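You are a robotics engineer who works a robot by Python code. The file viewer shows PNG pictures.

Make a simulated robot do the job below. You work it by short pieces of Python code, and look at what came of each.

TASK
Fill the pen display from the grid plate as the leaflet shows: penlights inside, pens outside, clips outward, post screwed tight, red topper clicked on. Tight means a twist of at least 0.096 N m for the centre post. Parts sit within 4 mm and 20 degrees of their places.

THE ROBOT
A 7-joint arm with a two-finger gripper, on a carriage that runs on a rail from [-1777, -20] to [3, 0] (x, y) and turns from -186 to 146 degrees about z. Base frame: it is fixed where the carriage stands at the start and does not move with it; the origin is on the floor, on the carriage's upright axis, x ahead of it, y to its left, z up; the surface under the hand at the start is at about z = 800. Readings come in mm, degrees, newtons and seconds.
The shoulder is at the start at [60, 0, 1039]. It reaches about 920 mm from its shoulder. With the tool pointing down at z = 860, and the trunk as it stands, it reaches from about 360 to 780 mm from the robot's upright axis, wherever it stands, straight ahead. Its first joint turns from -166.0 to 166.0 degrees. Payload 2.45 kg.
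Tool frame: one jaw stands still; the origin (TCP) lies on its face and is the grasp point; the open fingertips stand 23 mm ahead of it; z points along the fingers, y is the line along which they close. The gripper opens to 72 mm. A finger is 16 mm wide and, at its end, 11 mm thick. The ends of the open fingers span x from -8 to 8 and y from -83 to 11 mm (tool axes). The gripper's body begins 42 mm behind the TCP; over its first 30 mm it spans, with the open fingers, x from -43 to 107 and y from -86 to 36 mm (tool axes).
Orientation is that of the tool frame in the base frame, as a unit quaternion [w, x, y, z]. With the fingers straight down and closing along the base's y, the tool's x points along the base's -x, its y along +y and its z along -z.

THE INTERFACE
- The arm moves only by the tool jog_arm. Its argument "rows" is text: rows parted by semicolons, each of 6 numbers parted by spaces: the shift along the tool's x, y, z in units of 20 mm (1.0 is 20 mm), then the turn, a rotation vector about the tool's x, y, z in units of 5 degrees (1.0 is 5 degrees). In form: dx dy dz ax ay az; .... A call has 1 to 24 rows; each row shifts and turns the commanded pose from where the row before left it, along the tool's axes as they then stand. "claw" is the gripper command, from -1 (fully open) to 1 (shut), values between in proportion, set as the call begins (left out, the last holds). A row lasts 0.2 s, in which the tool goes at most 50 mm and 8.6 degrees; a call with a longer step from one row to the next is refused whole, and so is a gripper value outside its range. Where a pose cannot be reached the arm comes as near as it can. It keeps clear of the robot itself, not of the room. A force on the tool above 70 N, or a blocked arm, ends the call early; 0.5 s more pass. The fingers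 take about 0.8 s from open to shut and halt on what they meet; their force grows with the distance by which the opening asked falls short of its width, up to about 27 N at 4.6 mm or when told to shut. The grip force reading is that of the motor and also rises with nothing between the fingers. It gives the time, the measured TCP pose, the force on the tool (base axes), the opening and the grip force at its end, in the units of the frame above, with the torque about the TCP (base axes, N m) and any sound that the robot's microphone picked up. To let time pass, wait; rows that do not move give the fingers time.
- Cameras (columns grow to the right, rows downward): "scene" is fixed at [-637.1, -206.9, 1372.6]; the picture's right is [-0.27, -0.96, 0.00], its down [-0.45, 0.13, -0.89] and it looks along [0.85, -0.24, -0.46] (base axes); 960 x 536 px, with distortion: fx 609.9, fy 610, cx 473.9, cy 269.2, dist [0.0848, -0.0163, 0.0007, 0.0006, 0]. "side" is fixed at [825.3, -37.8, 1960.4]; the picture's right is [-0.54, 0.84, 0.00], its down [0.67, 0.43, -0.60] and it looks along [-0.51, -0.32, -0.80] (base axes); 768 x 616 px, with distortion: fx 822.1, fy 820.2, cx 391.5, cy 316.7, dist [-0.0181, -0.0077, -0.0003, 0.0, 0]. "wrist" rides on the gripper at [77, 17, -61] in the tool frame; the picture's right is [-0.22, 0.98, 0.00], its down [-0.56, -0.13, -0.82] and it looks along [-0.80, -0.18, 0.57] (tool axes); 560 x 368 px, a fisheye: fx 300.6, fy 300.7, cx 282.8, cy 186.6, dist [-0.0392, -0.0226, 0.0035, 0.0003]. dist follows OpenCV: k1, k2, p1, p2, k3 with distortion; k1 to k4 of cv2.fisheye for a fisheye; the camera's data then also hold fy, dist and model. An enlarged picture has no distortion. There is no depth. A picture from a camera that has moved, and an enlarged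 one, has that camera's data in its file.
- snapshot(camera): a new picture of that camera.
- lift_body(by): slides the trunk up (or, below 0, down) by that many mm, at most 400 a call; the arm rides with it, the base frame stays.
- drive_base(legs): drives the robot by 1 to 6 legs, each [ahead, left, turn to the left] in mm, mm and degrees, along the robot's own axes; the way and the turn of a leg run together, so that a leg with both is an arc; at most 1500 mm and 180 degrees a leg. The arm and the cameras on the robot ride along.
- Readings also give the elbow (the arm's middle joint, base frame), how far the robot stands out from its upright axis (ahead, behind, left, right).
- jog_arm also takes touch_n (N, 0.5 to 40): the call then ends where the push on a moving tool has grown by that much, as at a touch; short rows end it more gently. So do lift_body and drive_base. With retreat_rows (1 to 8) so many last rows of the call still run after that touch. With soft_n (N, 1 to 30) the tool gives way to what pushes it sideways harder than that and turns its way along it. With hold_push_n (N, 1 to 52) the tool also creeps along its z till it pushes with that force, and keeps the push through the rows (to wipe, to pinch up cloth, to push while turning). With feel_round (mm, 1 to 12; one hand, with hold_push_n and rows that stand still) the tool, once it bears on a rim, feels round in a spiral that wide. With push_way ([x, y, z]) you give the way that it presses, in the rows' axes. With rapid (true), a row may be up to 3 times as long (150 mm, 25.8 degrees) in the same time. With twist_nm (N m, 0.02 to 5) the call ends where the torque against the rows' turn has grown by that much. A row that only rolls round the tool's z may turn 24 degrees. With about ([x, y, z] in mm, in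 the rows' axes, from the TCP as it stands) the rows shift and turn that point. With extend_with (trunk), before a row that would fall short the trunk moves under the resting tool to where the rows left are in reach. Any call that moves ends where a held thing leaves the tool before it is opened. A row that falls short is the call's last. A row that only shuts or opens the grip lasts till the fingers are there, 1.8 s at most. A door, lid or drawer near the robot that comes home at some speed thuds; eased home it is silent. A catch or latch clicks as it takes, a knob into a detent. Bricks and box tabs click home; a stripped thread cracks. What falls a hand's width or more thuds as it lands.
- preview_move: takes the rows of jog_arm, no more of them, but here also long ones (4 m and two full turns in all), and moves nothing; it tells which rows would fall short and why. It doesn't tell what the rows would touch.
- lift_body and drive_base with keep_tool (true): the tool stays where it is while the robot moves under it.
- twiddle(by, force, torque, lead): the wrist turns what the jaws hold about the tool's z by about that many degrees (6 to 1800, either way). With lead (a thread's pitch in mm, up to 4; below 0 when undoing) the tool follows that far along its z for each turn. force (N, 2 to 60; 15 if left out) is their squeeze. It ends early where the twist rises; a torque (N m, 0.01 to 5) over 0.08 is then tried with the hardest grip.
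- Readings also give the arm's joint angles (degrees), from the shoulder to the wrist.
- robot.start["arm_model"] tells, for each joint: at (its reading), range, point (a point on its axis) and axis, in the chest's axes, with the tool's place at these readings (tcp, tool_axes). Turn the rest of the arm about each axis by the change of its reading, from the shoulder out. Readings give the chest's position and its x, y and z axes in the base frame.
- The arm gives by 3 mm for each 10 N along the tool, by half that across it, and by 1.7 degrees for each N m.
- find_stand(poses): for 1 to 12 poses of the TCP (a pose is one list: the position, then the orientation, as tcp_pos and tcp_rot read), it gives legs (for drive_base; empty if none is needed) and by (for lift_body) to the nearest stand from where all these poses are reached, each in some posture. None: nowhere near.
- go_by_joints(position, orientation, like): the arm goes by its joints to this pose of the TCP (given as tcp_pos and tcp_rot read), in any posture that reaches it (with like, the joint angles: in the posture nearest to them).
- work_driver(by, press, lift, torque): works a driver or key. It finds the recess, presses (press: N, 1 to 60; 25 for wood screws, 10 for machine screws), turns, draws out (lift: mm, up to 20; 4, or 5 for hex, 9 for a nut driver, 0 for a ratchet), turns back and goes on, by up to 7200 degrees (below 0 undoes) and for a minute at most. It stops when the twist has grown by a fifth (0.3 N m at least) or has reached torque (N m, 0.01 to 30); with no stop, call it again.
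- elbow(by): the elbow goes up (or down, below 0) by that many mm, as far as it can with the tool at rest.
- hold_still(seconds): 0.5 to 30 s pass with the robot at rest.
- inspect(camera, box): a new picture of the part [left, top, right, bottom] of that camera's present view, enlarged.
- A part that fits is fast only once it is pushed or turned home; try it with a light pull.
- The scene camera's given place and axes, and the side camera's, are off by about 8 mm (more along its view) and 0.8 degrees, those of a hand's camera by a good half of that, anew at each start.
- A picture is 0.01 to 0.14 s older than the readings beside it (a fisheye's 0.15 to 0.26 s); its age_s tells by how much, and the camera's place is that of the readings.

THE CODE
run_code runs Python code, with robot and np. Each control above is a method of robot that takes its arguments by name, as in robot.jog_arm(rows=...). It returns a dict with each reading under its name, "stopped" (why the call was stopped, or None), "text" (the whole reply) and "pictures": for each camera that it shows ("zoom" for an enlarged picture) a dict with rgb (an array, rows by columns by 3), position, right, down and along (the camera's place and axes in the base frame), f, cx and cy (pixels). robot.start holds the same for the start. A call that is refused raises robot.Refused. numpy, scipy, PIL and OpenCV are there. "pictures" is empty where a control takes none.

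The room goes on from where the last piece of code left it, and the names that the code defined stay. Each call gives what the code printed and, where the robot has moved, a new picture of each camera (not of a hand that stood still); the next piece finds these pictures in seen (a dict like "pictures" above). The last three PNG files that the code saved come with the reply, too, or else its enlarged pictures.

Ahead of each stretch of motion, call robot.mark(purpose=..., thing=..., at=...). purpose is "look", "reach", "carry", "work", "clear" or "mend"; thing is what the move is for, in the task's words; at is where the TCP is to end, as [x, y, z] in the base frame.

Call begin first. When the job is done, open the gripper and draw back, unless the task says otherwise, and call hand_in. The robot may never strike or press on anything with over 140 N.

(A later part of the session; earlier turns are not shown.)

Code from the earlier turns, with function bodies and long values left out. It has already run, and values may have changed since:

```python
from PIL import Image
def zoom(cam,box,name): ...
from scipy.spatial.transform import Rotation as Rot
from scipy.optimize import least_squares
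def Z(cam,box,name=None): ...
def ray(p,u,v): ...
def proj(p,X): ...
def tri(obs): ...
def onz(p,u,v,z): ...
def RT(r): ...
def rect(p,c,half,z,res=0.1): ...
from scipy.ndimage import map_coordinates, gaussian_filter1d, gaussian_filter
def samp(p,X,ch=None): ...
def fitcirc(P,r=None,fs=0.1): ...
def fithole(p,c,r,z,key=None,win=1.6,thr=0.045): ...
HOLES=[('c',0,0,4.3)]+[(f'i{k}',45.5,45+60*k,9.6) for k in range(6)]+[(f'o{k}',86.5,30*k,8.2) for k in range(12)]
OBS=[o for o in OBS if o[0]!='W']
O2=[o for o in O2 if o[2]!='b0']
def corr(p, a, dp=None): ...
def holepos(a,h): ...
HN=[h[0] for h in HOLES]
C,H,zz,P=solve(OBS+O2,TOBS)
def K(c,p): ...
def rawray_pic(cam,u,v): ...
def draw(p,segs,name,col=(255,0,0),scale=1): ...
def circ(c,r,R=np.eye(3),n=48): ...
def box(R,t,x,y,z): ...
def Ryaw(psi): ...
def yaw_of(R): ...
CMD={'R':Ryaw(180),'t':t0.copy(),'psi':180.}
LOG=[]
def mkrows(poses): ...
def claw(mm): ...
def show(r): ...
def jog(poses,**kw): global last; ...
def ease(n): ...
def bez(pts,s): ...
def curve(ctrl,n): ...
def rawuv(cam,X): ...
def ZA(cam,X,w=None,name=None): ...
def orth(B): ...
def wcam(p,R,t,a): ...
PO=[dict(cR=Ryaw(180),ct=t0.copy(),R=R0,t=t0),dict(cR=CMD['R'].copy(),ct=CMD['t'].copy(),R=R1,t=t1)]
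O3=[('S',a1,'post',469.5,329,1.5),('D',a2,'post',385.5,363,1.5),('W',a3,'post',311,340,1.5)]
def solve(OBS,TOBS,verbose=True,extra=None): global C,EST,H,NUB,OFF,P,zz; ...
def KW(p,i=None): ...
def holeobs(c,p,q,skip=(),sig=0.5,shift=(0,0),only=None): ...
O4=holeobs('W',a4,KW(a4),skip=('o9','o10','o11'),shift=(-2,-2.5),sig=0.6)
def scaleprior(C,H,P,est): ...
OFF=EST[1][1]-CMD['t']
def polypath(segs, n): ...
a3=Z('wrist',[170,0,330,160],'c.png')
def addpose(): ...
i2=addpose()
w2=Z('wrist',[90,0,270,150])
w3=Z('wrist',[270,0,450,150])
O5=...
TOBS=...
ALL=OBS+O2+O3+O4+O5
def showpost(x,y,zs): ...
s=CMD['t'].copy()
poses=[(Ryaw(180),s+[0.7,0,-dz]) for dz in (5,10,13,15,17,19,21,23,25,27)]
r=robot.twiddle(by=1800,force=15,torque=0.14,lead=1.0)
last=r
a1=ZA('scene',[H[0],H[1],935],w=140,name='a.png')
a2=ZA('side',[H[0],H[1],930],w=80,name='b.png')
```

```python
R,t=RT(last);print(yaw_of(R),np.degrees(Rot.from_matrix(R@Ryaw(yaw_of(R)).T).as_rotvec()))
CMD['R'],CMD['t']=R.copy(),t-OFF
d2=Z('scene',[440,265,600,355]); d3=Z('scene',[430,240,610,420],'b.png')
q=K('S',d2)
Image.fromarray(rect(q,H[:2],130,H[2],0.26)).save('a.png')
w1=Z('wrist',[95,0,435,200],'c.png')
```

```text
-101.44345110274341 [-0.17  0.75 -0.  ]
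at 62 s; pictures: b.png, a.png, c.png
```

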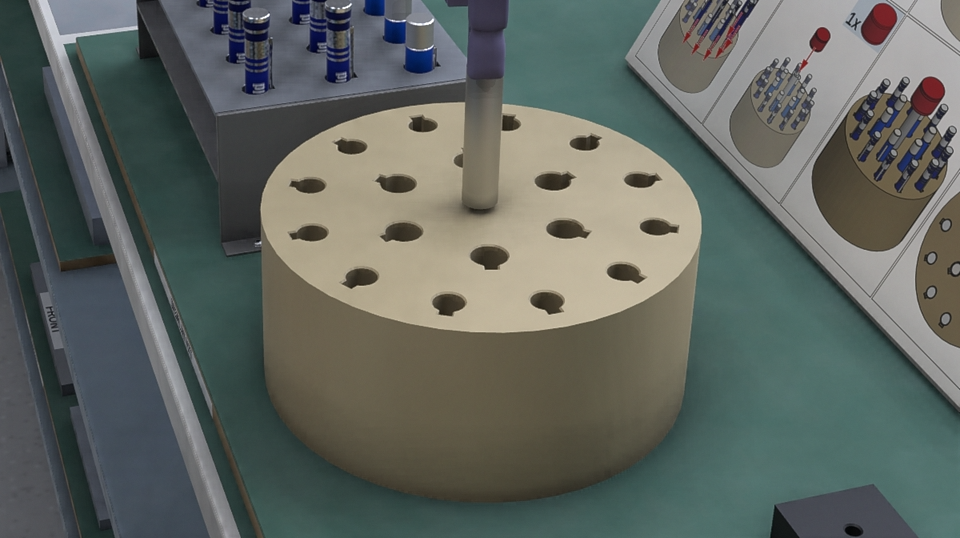

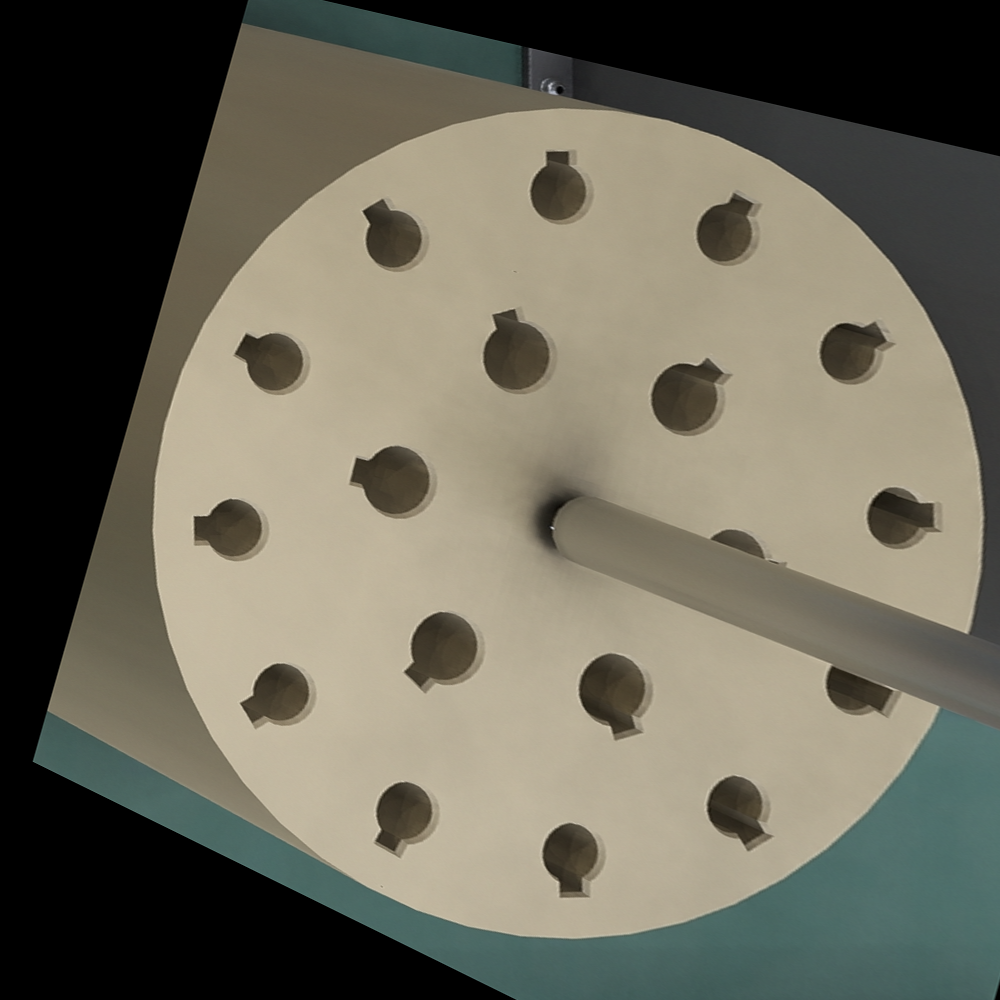

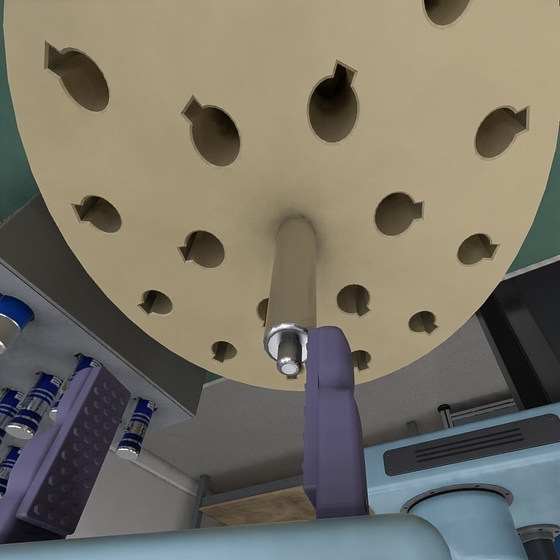

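```python
H0=H.copy()
def fitH(obs,free=(0,1,3),verbose=True):
    global H
    def f(x):
        h=H.copy();h[list(free)]=x
        return np.concatenate([(proj(K(c,p),holepos(h,n))-[u,v])/p['f']*np.linalg.norm(p['position']-h[:3]) for c,p,n,u,v,s in obs])
    s=least_squares(f,H[list(free)],loss='cauchy',f_scale=0.15)
    H=H.copy();H[list(free)]=s.x
    if verbose: print('display',H[:4],'n',len(obs),'med err %.3f max %.2f'%(np.median(abs(s.fun)),abs(s.fun).max()))
H=H0.copy();H[:2]+=[17.2,-5.8];H[3]=1.1
ob=holeobs('S',d2,K('S',d2),skip=('c','i5','o11'));fitH(ob)
ob=holeobs('S',d2,K('S',d2),skip=('c','i5','o11'));fitH(ob)
def wpose(obs,R,t):
    def f(x):
        R2=Rot.from_rotvec(x[3:]).as_matrix()@R;r=[]
        for c,p,n,u,v,s in obs:
            X=holepos(H,n) if n in HN else P[n]
            r+=list((proj(wcam(p,R2,t+x[:3],C['W']),X)-[u,v])/s)
        return np.r_[r,x[:3]/3,x[3:]/np.radians(0.5)]
    s=least_squares(f,np.zeros(6),loss='soft_l1',x_scale='jac')
    return Rot.from_rotvec(s.x[3:]).as_matrix()@R,t+s.x[:3],np.sqrt(np.mean(s.fun**2))
Rh,th=R,t
wa=Z('wrist',[100,0,270,150]);wb=Z('wrist',[270,0,440,150])
for it in range(2):
    ob=[]
    for p in(wa,wb): ob+=holeobs('W',p,wcam(p,Rh,th,C['W']),skip=('c','o3','o2','i0') )
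    print([o[2] for o in ob])
    Rh,th,e=wpose(ob,Rh,th);print(th,th-t,yaw_of(Rh),np.degrees(Rot.from_matrix(Rh@Ryaw(yaw_of(Rh)).T).as_rotvec()),e)
print('post in tool',Rh.T@(np.array([H[0],H[1],986])-th))
a1=ZA('scene',[H[0],H[1],950],w=160)
S=[circ([H[0],H[1],H[2]+2.7],9),circ([H[0],H[1],H[2]+2.7+75],9),circ([H[0],H[1],H[2]+2.7+85],3)]
draw(K('S',a1),S,'a.png',scale=1.5)
w2=Z('wrist',[210,10,330,160]);draw(wcam(w2,Rh,th,C['W']),S,'b.png',scale=1.5);
```

```text
display [  91.28 -480.68  908.21    1.04] n 16 med err 0.011 max 0.07
skip o10 (array([ 134.77, -554.12]), np.float64(7.539370448859815), np.float64(0.058669358242588565), 55)
display [  91.28 -480.69  908.21    1.04] n 15 med err 0.008 max 0.05
skip o0 (array([ 176.45, -479.3 ]), np.float64(7.562751678703721), np.float64(0.045297064027260525), 57)
skip o1 (array([ 164.37, -436.67]), np.float64(7.644802252869331), np.float64(0.15482169274815671), 57)
skip o11 (array([ 165.92, -522.54]), np.float64(7.729298921380592), np.float64(0.1090254684367471), 57)
['i4', 'i5', 'i1', 'i2', 'o4', 'o5']
[  85.27 -477.09 1008.63] [ 0.37  0.71 -0.87] -101.37746354291896 [-0.31  0.67 -0.  ] 0.8759630159689645
skip o0 (array([ 176.41, -479.04]), np.float64(7.540597329624889), np.float64(0.04834765478274061), 57)
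skip o11 (array([ 166.02, -522.08]), np.float64(7.6880897259988075), np.float64(0.09262647090329246), 57)
['i4', 'i5', 'o1', 'i1', 'i2', 'o4', 'o5']
[  85.27 -477.59 1009.2 ] [ 0.37  0.21 -0.3 ] -101.53184962623934 [-0.33  0.71 -0.  ] 0.1098883067794587
post in tool [ 1.64 -6.76 23.15]
at 62 s; pictures: a.png, b.png
```

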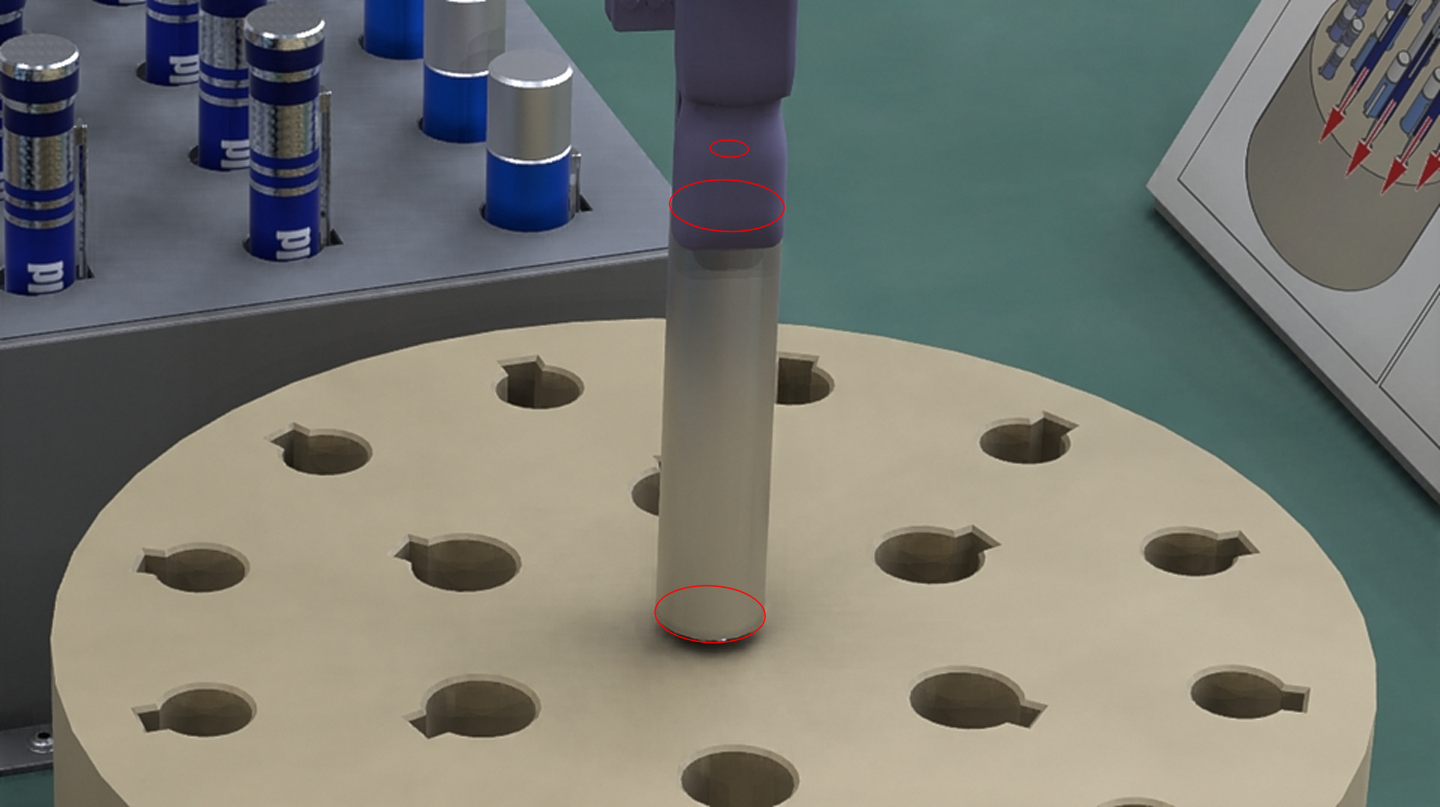

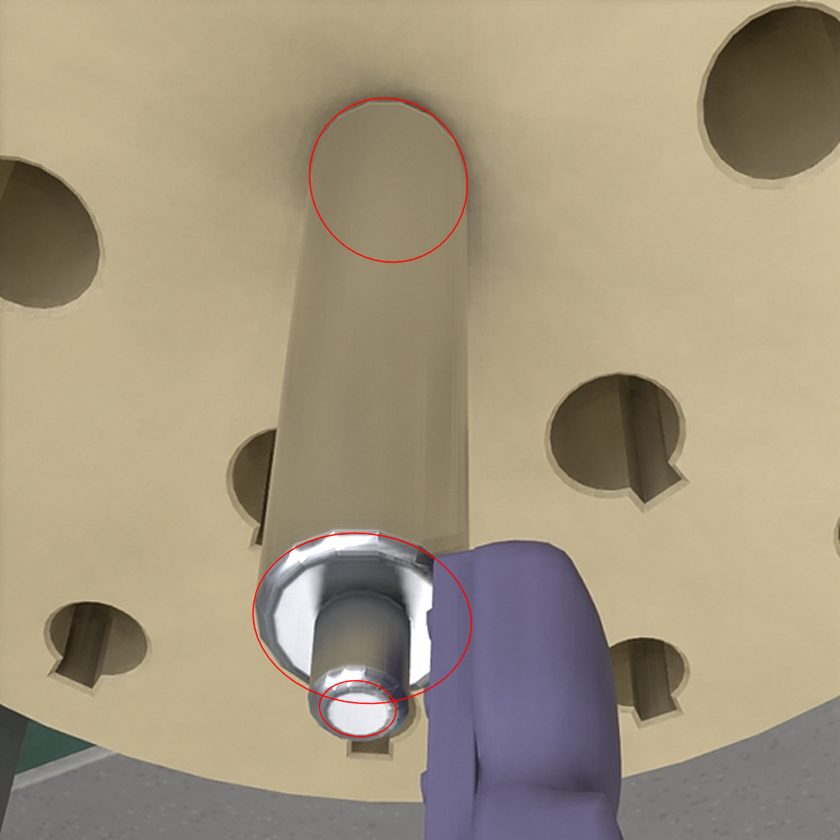

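```python
def mkrows(poses,about=None):
    R,t=CMD['R'],CMD['t'];rows=[];ab=np.zeros(3) if about is None else np.array(about,float)
    for R2,t2 in poses:
        d=R.T@((t2+R2@ab)-(t+R@ab))/20;w=np.degrees(Rot.from_matrix(R.T@R2).as_rotvec())/5
        v=np.r_[d,w];v[abs(v)<2e-5]=0
        rows.append(' '.join('%.5f'%a if a else '0' for a in v));R,t=R2,t2
    return ';'.join(rows)
def jog(poses,about=None,**kw):
    global last
    if about is not None: kw['about']=[float(a) for a in about]
    r=robot.jog_arm(rows=mkrows(poses,about),**kw)
    CMD['R'],CMD['t']=poses[-1][0].copy(),poses[-1][1].copy()
    last=r;LOG.append((CMD['R'].copy(),CMD['t'].copy(),r));show(r);return r
def at(axis,psi,off):
    # TCP pose that puts tool point off on the world point axis
    R=Ryaw(psi);return R,np.array(axis,float)-R@np.array(off,float)
# re-anchor the commanded pose to the measured one
Rm=Rot.from_matrix([Rh,R]).mean().as_matrix()
CMD['R'],CMD['t']=Rm,th.copy();OFF=np.zeros(3)
ps=yaw_of(Rm);ab=[0,-12.5,0]
poses=[at([H[0],H[1],1010.5],ps,ab),at([H[0],H[1],998],ps+8,ab),at([H[0],H[1],980],ps+16,ab),at([H[0],H[1],968.5],ps+24,ab)]
poses+=[at([H[0],H[1],968.5],a,ab) for a in np.linspace(ps+24,160,12)[1:]]
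print(robot.preview_move(rows=mkrows(poses))['text'])
robot.mark(purpose='mend',thing='centre post',at=[float(v) for v in poses[-1][1]])
try:
    r=jog(poses,about=ab,claw=claw(27))
    print(r['elbow'])
except robot.Refused as e: print(e)
```

```text
every row is in reach
row 5 steps farther than a row can; nothing moved
at 62 s; pictures: scene, wrist, side
```

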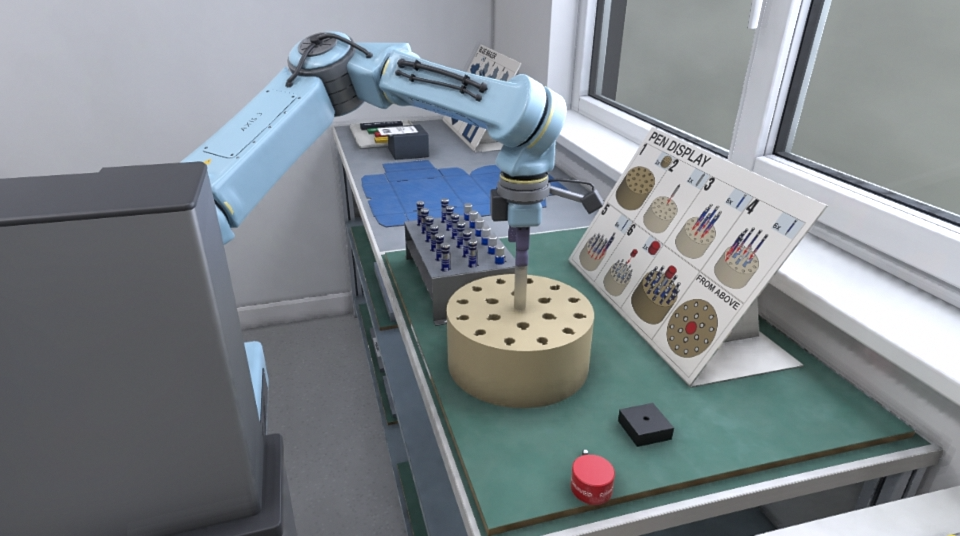

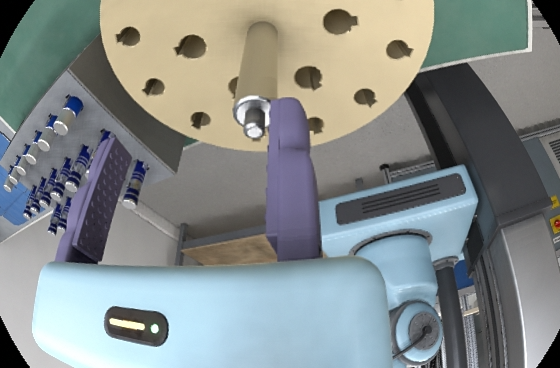

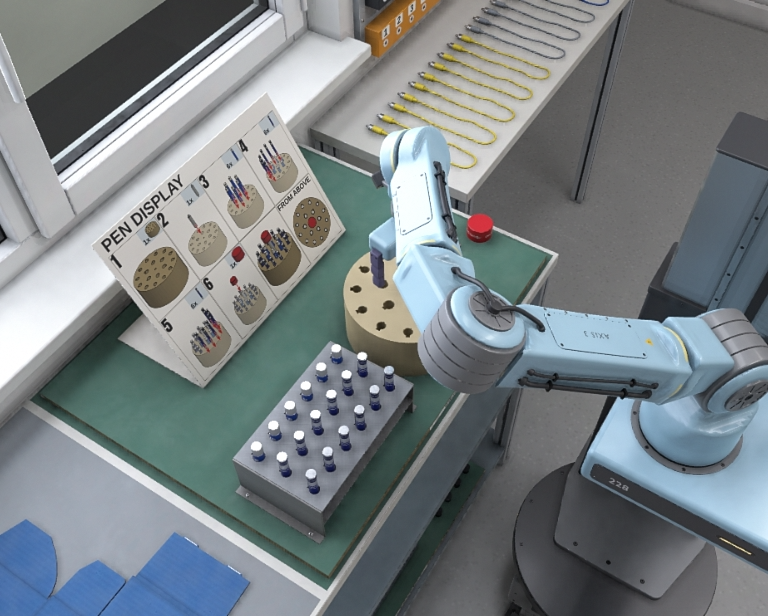

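```python
poses=[at([H[0],H[1],1012],ps+3,ab)]+[at([H[0],H[1],1012],ps+3+8.4*k,ab) for k in range(1,24)]
r=jog(poses,claw=claw(27));print(r['elbow'])
```

```text
t 67.6 tcp [ 103.6 -480.1 1010.9] err [-0.14 -0.44 -1.1 ] rot err [0.16 0.01 0.48] yaw 95.2 
  F [0.5, -0.9, 0.2] M [-0.02, 0.01, 0.01] open 26.4 grip 0.1 J [58.3, 31.1, -36.6, 105.7, 7.4, 59.6, -37.3] stopped None
  > joints allow a turn about the tool's z of: [310.0, -190.0]
[166.6, -216.3, 1368.7]
at 68 s; pictures: scene, wrist, side
```

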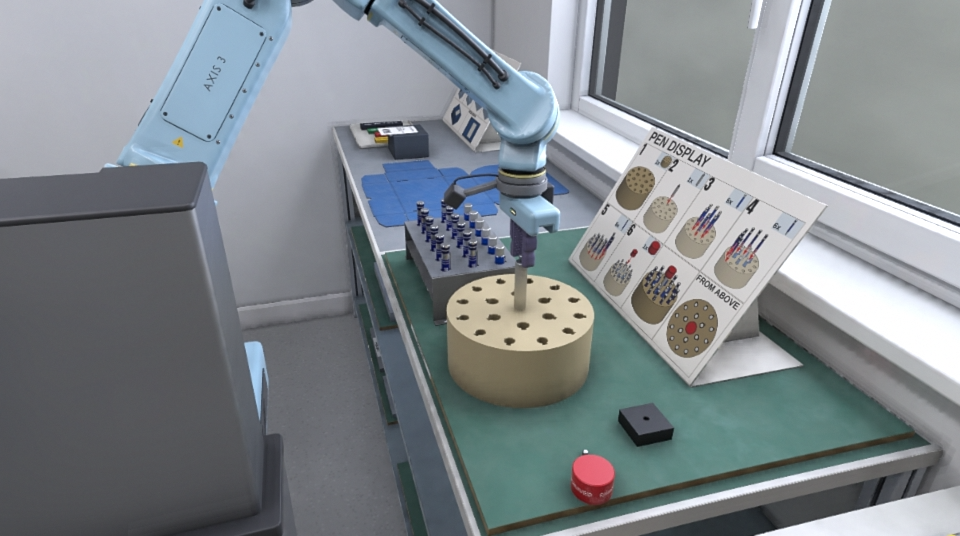

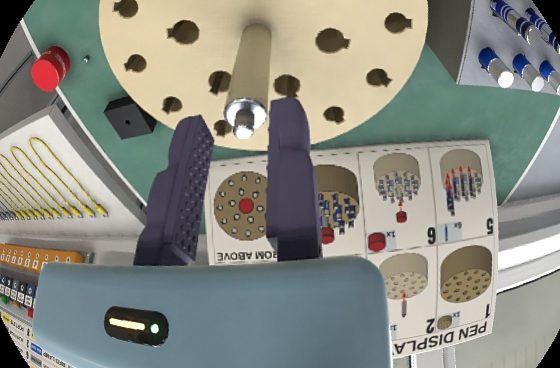

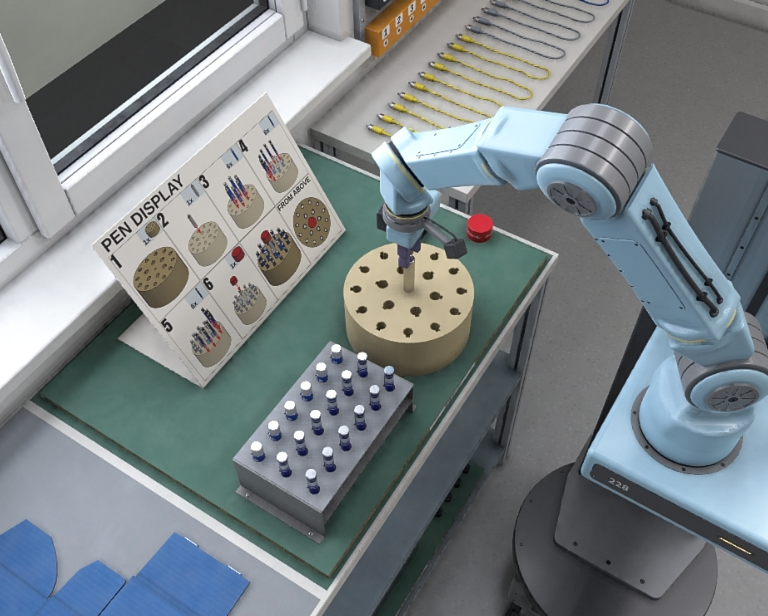

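```python
def segdist_hidden(q,X,cyls,margin):
    # True if the sight line from camera q to X passes within margin of a vertical cylinder (x,y,r,z0,z1)
    c=q['position'];d=c-X
    for x,y,r,z0,z1 in cyls:
        zs=np.linspace(max(z0,X[2]),z1,25);s=(zs-X[2])/d[2]
        Q=X[:2]+s[:,None]*d[:2]
        if np.min(np.linalg.norm(Q-[x,y],axis=1))<r+margin: return True
    return False
CYL=lambda:[(H[0],H[1],9,H[2],996)]+[(*holepos(H,h)[:2],8,H[2],z) for h,z in PLACED.items()]
PLACED={}
def holeobs(c,p,q,skip=(),sig=0.5,shift=(0,0),only=None,quiet=True,cyl=()):
    out=[]
    for h,Rr,a,r in HOLES:
        if h in skip or h in PLACED or h=='c' or (only and h not in only): continue
        X=holepos(H,h);uv=proj(q,circ(X,r+1,n=12))
        if (X-q['position'])@q['along']<10 or uv.min()<1 or uv[:,0].max()>p['rgb'].shape[1]-2 or uv[:,1].max()>p['rgb'].shape[0]-2: continue
        if segdist_hidden(q,X,CYL()+list(cyl),r*0.8): continue
        f=fithole(q,X,r,H[2],key=a+H[3])
        if f is None or abs(f[1]-r*0.99)>0.35 or f[2]>0.15 or f[3]<45:
            if not quiet: print('skip',h,f)
            continue
        out.append((c,p,h,*proj(q,[*f[0],H[2]]),sig))
    return out
def display(cyl=()):
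    u,v=rawuv('scene',H[:3]);pS_=Z('scene',[u-80,v-45,u+80,v+45])
    u,v=rawuv('side',H[:3]);pD_=Z('side',[u-68,v-55,u+68,v+55])
    for it in range(2):
        ob=holeobs('S',pS_,K('S',pS_),cyl=cyl)+holeobs('D',pD_,K('D',pD_),cyl=cyl)
        fitH(ob,verbose=it==1)
    return ob
def hand(boxes=([100,0,270,150],[270,0,440,150])):
    Rh,th=CMD['R'].copy(),CMD['t']+OFF
    ps_=[Z('wrist',b) for b in boxes]
    for it in range(3):
        ob=[]
        for p in ps_: ob+=holeobs('W',p,wcam(p,Rh,th,C['W']))
        if len(ob)<3: print('few holes',len(ob));return None
        Rh,th,e=wpose(ob,Rh,th)
    print('hand',th,'-cmd',th-CMD['t'],'rot',np.degrees(Rot.from_matrix(Rh@CMD['R'].T).as_rotvec()),'n',len(ob),'e %.2f'%e)
    return Rh,th
display();Rh,th=hand()
print('post in tool',Rh.T@(np.array([H[0],H[1],986])-th))
```

```text
display [  91.29 -480.72  908.21    1.04] n 32 med err 0.027 max 0.17
hand [ 102.78 -479.8  1011.64] -cmd [-0.96 -0.14 -0.36] rot [ 0.18  0.01 -0.47] n 9 e 0.45
post in tool [ -0.15 -11.53  25.64]
at 68 s; pictures: 070_zoom.png, 071_zoom.png, 072_zoom.png
```

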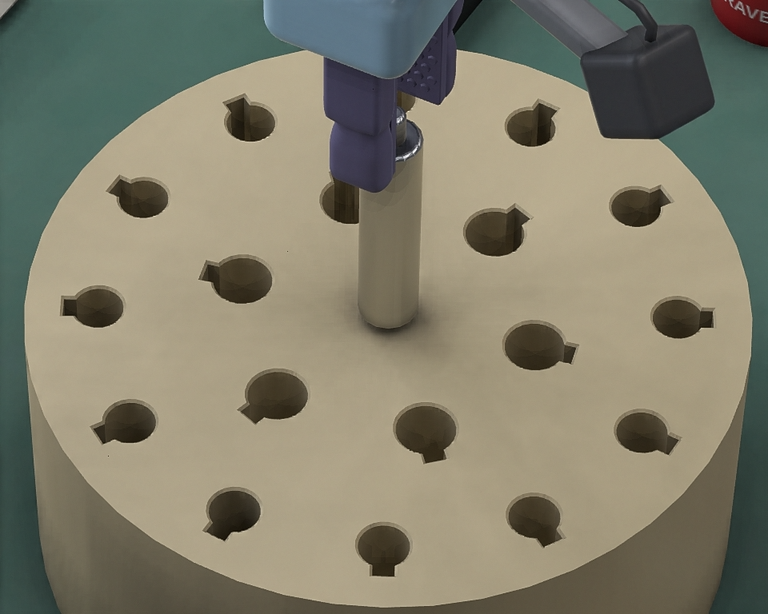

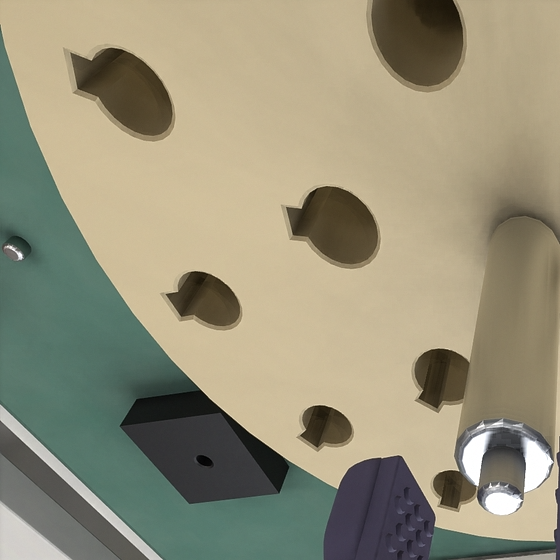

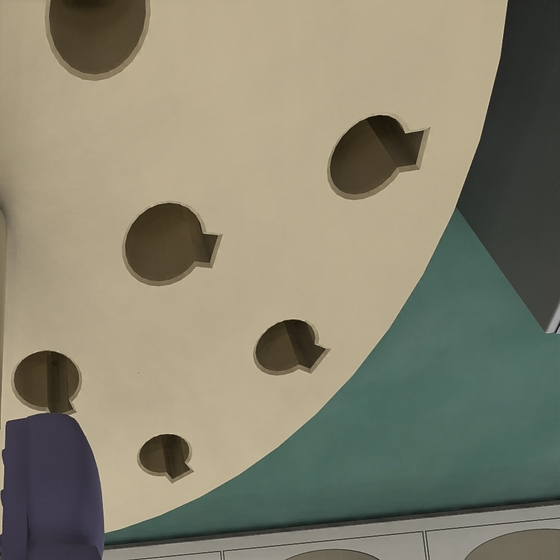

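```python
OFF=th-CMD['t']
def atw(axis,psi,off):
    R,t=at(axis,psi,off);return R,t-OFF
ps=yaw_of(CMD['R']);n=8
poses=[]
for k,e in enumerate(ease(n),1):
    poses.append(atw([H[0],H[1],1011.6+(968.5-1011.6)*e],ps+(160-ps)*k/n,[0,-12.5+(3.0 if k==n else 0),0]))
robot.mark(purpose='reach',thing='centre post',at=[float(v) for v in poses[-1][1]])
r=jog(poses)
Rh,th=hand(([60,0,260,170],[270,0,470,170]))
print('post in tool',Rh.T@(np.array([H[0],H[1],968])-th))
```

```text
t 69.5 tcp [  92.1 -472.5  969.7] err [-3.39 -0.85  0.84] rot err [ 0.09 -0.13  0.42] yaw 160.4 
  F [0.0, -0.5, 0.1] M [0.0, -0.01, 0.03] open 26.4 grip 0.2 J [72.8, 30.7, -17.6, 109.9, 1.0, 48.3, -91.4] stopped None
  > joints allow a turn about the tool's z of: [360.0, -130.0]
hand [  95.97 -471.28  969.24] -cmd [0.47 0.37 0.38] rot [ 0.17  0.41 -2.38] n 10 e 0.35
post in tool [  0.73 -10.51   1.24]
at 70 s; pictures: scene, wrist, side, 074_zoom.png, 075_zoom.png
```

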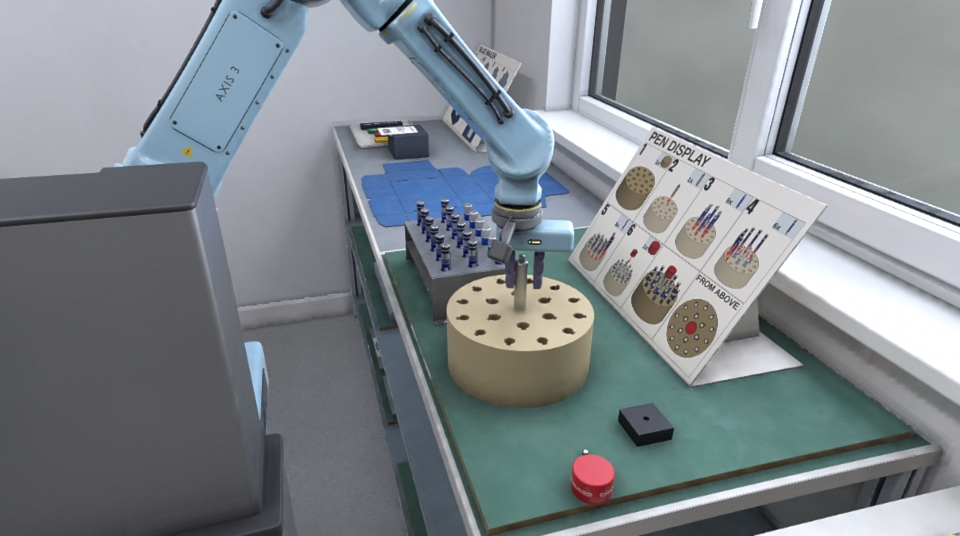

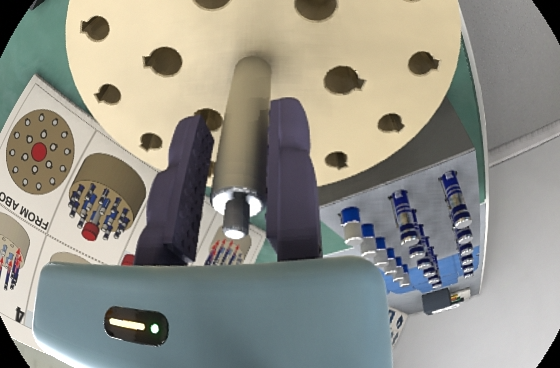

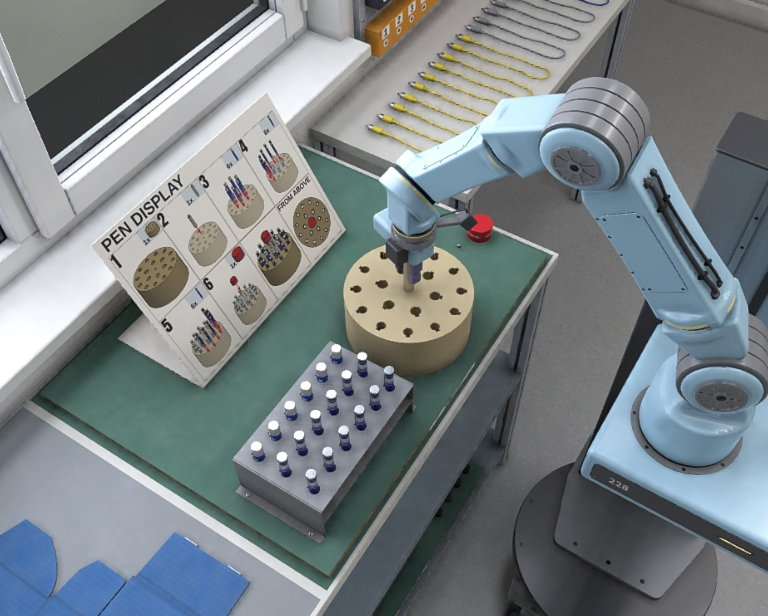

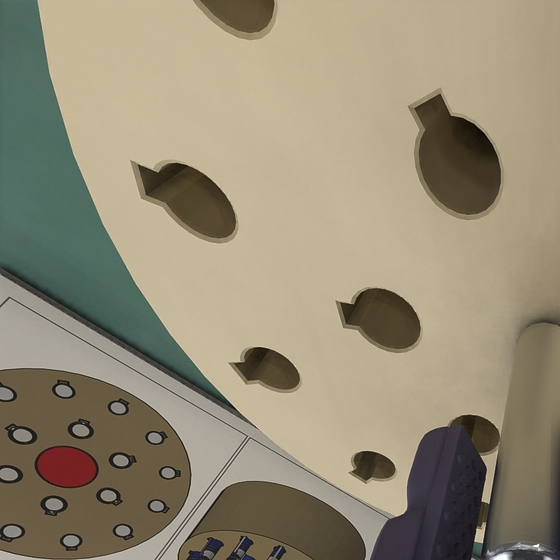

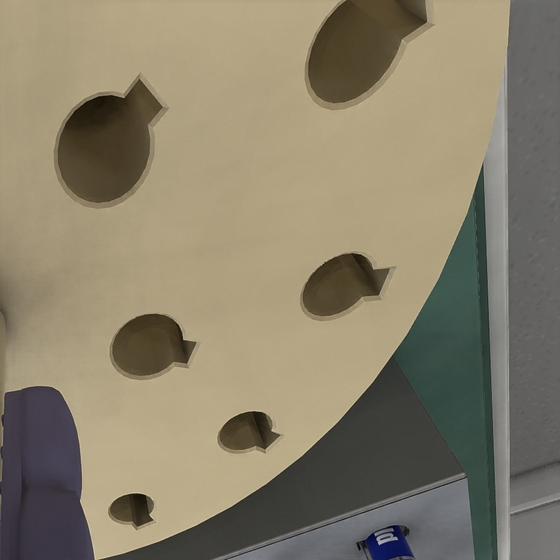

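```python
r=robot.hold_still(seconds=0.5);last=r;show(r);print(r['elbow'])
Rh,th=hand(([60,0,260,170],[270,0,470,170]))
print('post in tool',Rh.T@(np.array([H[0],H[1],968])-th))
display();
w=Z('wrist',[190,30,330,250],'a.png');print(w['age_s'])
```

```text
t 70.0 tcp [  92.4 -472.4  969.8] err [-3.09 -0.75  0.94] rot err [ 0.21 -0.15  0.3 ] yaw 160.3 
  F [0.5, 0.6, -0.1] M [0.0, -0.03, -0.01] open 26.4 grip 0.1 J [72.8, 30.7, -17.6, 110.0, 1.1, 48.3, -91.3] stopped None
  > mean force: [-0.02, -0.08, -0.3]
[118.5, -232.5, 1371.4]
hand [  94.45 -471.96  968.66] -cmd [-1.04 -0.31 -0.2 ] rot [ 0.04 -0.05  0.24] n 11 e 0.42
post in tool [ 0.02 -9.31  0.65]
display [  91.29 -480.72  908.21    1.03] n 29 med err 0.029 max 0.17
0.241
at 70 s; pictures: scene, wrist, side, a.png
```

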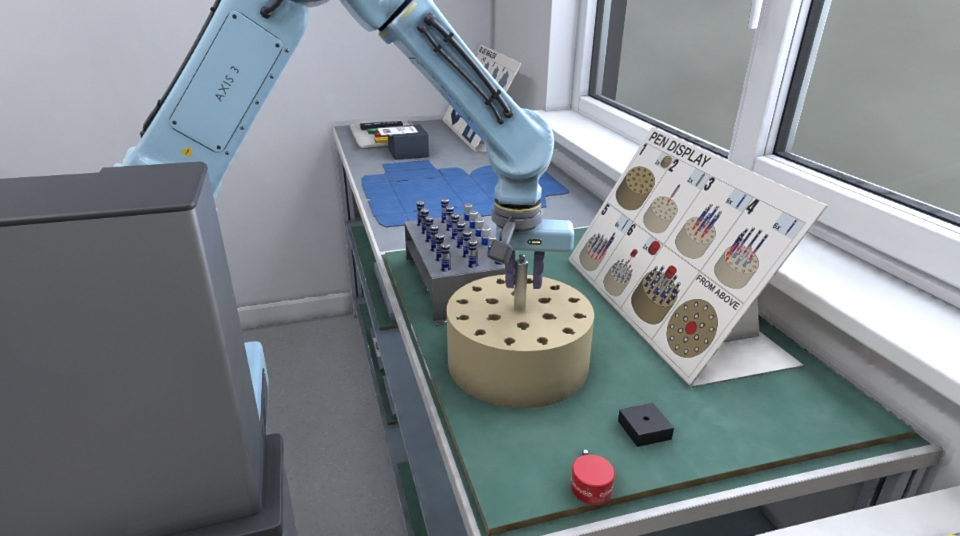

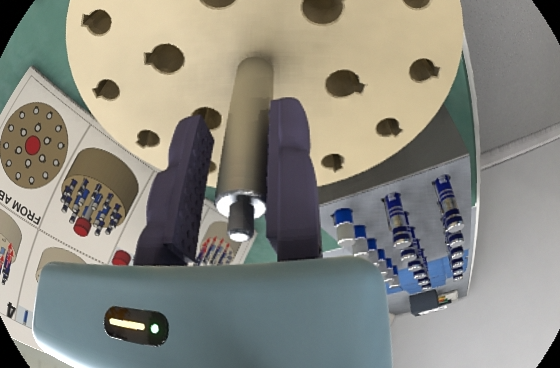

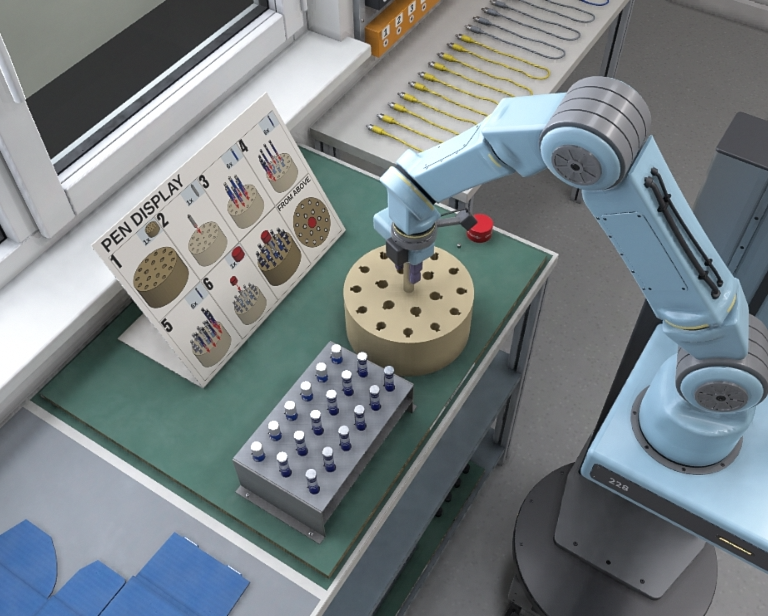

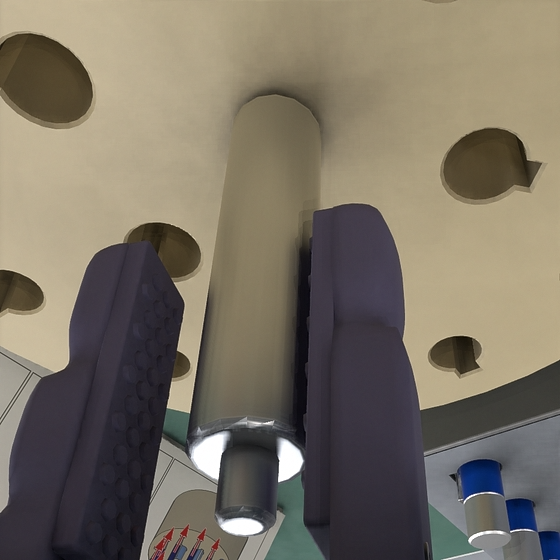

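```python
OFF=th-CMD['t']
GY=-8.7
zc_=968.66
robot.mark(purpose='work',thing='centre post',at=[float(H[0]),float(H[1]),968.])
r=jog([atw([H[0],H[1],zc_],160,[0,GY-0.1,0])],claw=1)
def stroke(p0,p1,z0,n=24,**kw):
    poses=[atw([H[0],H[1],z0-abs(p1-p0)/360*k/n],p0+(p1-p0)*k/n,[0,GY,0]) for k in range(1,n+1)]
    return jog(poses,**kw)
r=stroke(160,-42,zc_,twist_nm=0.13)
print(r['elbow'])
display();
a1=ZA('scene',[H[0],H[1],915],w=60,name='a.png')
```

```text
t 70.8 tcp [  92.2 -473.   969.8] err [-3.14 -0.87  0.94] rot err [ 0.09 -0.13  0.3 ] yaw 160.3 
  F [-1.4, -2.6, 0.0] M [-0.05, 0.01, 0.02] open 16.8 grip 27.3 J [72.8, 30.7, -17.7, 109.9, 1.1, 48.2, -91.3] stopped None
  > joints allow a turn about the tool's z of: [360.0, -130.0]
t 76.0 tcp [  84.8 -486.1  968.9] err [-1.71  0.77  0.6 ] rot err [0.04 0.11 0.16] yaw -41.8 
  F [-1.0, 1.5, -1.6] M [-0.01, 0.05, 0.05] open 16.8 grip 27.0 J [42.0, 55.9, -73.6, 107.0, 36.9, 79.4, 61.8] stopped None
  > joints allow a turn about the tool's z of: [170.0, -330.0]
[289.7, -253.1, 1257.0]
display [  91.31 -480.72  908.21    1.03] n 26 med err 0.031 max 0.17
at 76 s; pictures: scene, wrist, side, a.png
```

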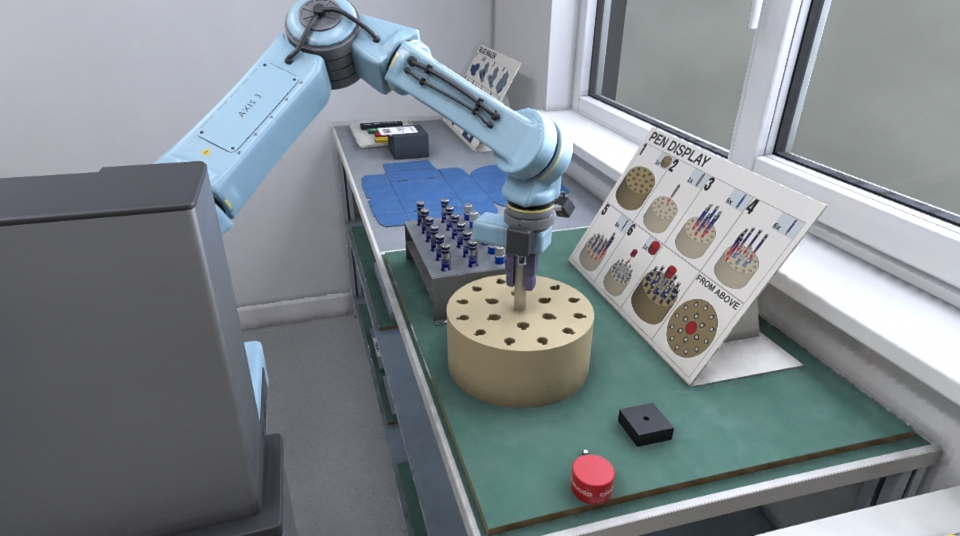

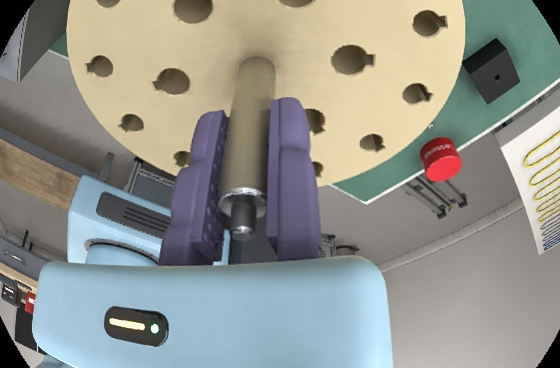

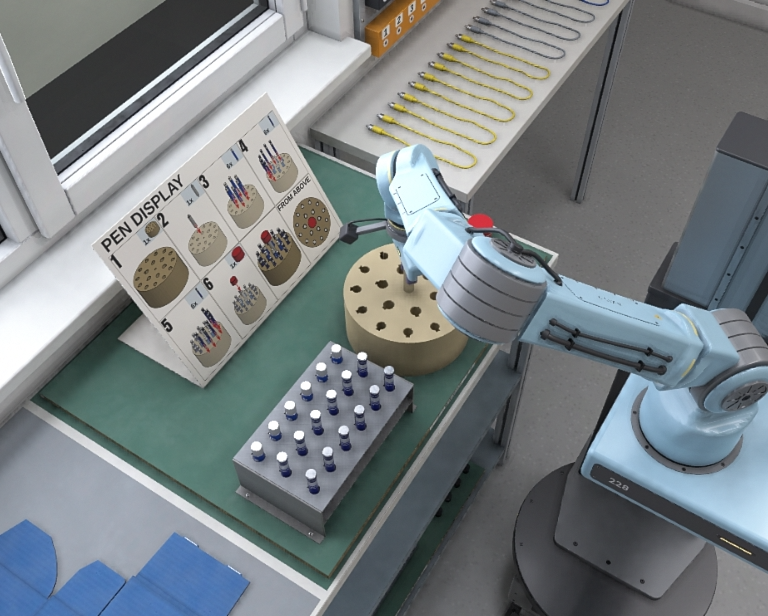

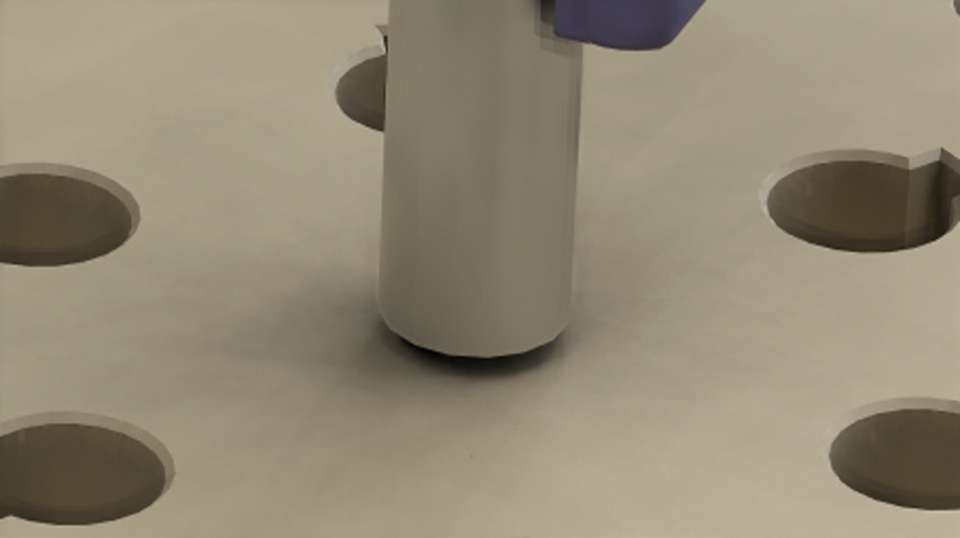

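```python
def gap(name=None):
    p=ZA('scene',[H[0],H[1],912],w=60);q=K('S',p)
    az=np.arctan2(q['position'][1]-H[1],q['position'][0]-H[0]);out=[]
    for a in az+np.radians(np.arange(-30,31,5)):
        zs=np.arange(-2,7,0.02)
        g=gaussian_filter1d(samp(q,np.stack([0*zs+H[0]+8.9*np.cos(a),0*zs+H[1]+8.9*np.sin(a),H[2]+zs],-1)),3)
        out.append(zs[np.argmax(np.gradient(g))])
    if name: Image.fromarray(p['rgb']).save(name)
    print('gap %.2f'%np.mean(out));return np.mean(out)
gap()
def windback(p0,p1,z):
    n=24;poses=[atw([H[0],H[1],z],p0,[0,-11.5,0])]
    poses+=[atw([H[0],H[1],z],p0+(p1-p0)*k/(n-1),[0,-11.5,0]) for k in range(1,n)]
    return poses
zc_-=202/360
r=jog([(CMD['R'],CMD['t'])],claw=claw(26))
r=jog(windback(-42,153,zc_))
r=jog([atw([H[0],H[1],zc_],157,[0,-10,0]),atw([H[0],H[1],zc_],158,[0,GY-0.3,0])])
r=jog([(CMD['R'],CMD['t'])],claw=1)
r=stroke(158,-44,zc_,twist_nm=0.13)
display();gap('a.png')
```

```text
gap 2.56
t 76.6 tcp [  84.7 -486.4  968.9] err [-1.81  0.47  0.6 ] rot err [0.04 0.11 0.06] yaw -41.9 
  F [-0.2, -0.1, 0.6] M [-0.02, 0.03, -0.01] open 26.1 grip 0.0 J [42.0, 55.9, -73.6, 107.0, 36.9, 79.4, 61.8] stopped None
  > mean force: [-1.26, -0.44, -0.09]
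  > joints allow a turn about the tool's z of: [170.0, -330.0]
t 81.9 tcp [  97.3 -471.   969.8] err [-0.27 -0.84  1.5 ] rot err [-0.08  0.14  0.18] yaw 153.2 
  F [-0.5, 0.3, -0.4] M [0.01, -0.02, 0.0] open 26.1 grip 0.1 J [71.2, 30.8, -19.1, 110.1, 1.6, 48.2, -84.2] stopped None
  > joints allow a turn about the tool's z of: [360.0, -140.0]
t 82.5 tcp [  93.9 -472.   969.7] err [-1.83  0.06  1.4 ] rot err [0.02 0.11 0.21] yaw 158.2 
  F [-0.6, -0.4, -0.5] M [0.0, 0.01, 0.01] open 26.1 grip 0.0 J [72.6, 30.7, -17.6, 109.9, 0.6, 48.1, -88.6] stopped None
  > joints allow a turn about the tool's z of: [360.0, -130.0]
t 83.3 tcp [  94.3 -473.   970. ] err [-1.43 -0.94  1.7 ] rot err [0.02 0.11 0.21] yaw 158.2 
  F [0.7, -1.2, 0.7] M [-0.02, -0.01, -0.01] open 17.3 grip 26.9 J [72.6, 30.7, -17.5, 109.8, 0.6, 48.2, -88.5] stopped None
  > mean force: [0.26, -0.47, -0.12]
  > joints allow a turn about the tool's z of: [360.0, -130.0]
t 89.6 tcp [  83.6 -485.9  968.5] err [-2.71  0.76  0.76] rot err [0.   0.   0.31] yaw -43.7 
  F [-4.3, 3.7, 0.2] M [-0.03, -0.05, 0.07] open 17.3 grip 26.6 J [42.1, 55.5, -73.4, 107.2, 36.7, 79.1, 63.7] stopped None
  > joints allow a turn about the tool's z of: [170.0, -330.0]
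display [  91.53 -480.77  908.21    1.01] n 26 med err 0.029 max 0.16
gap 2.01
at 90 s; pictures: scene, wrist, side, a.png
```

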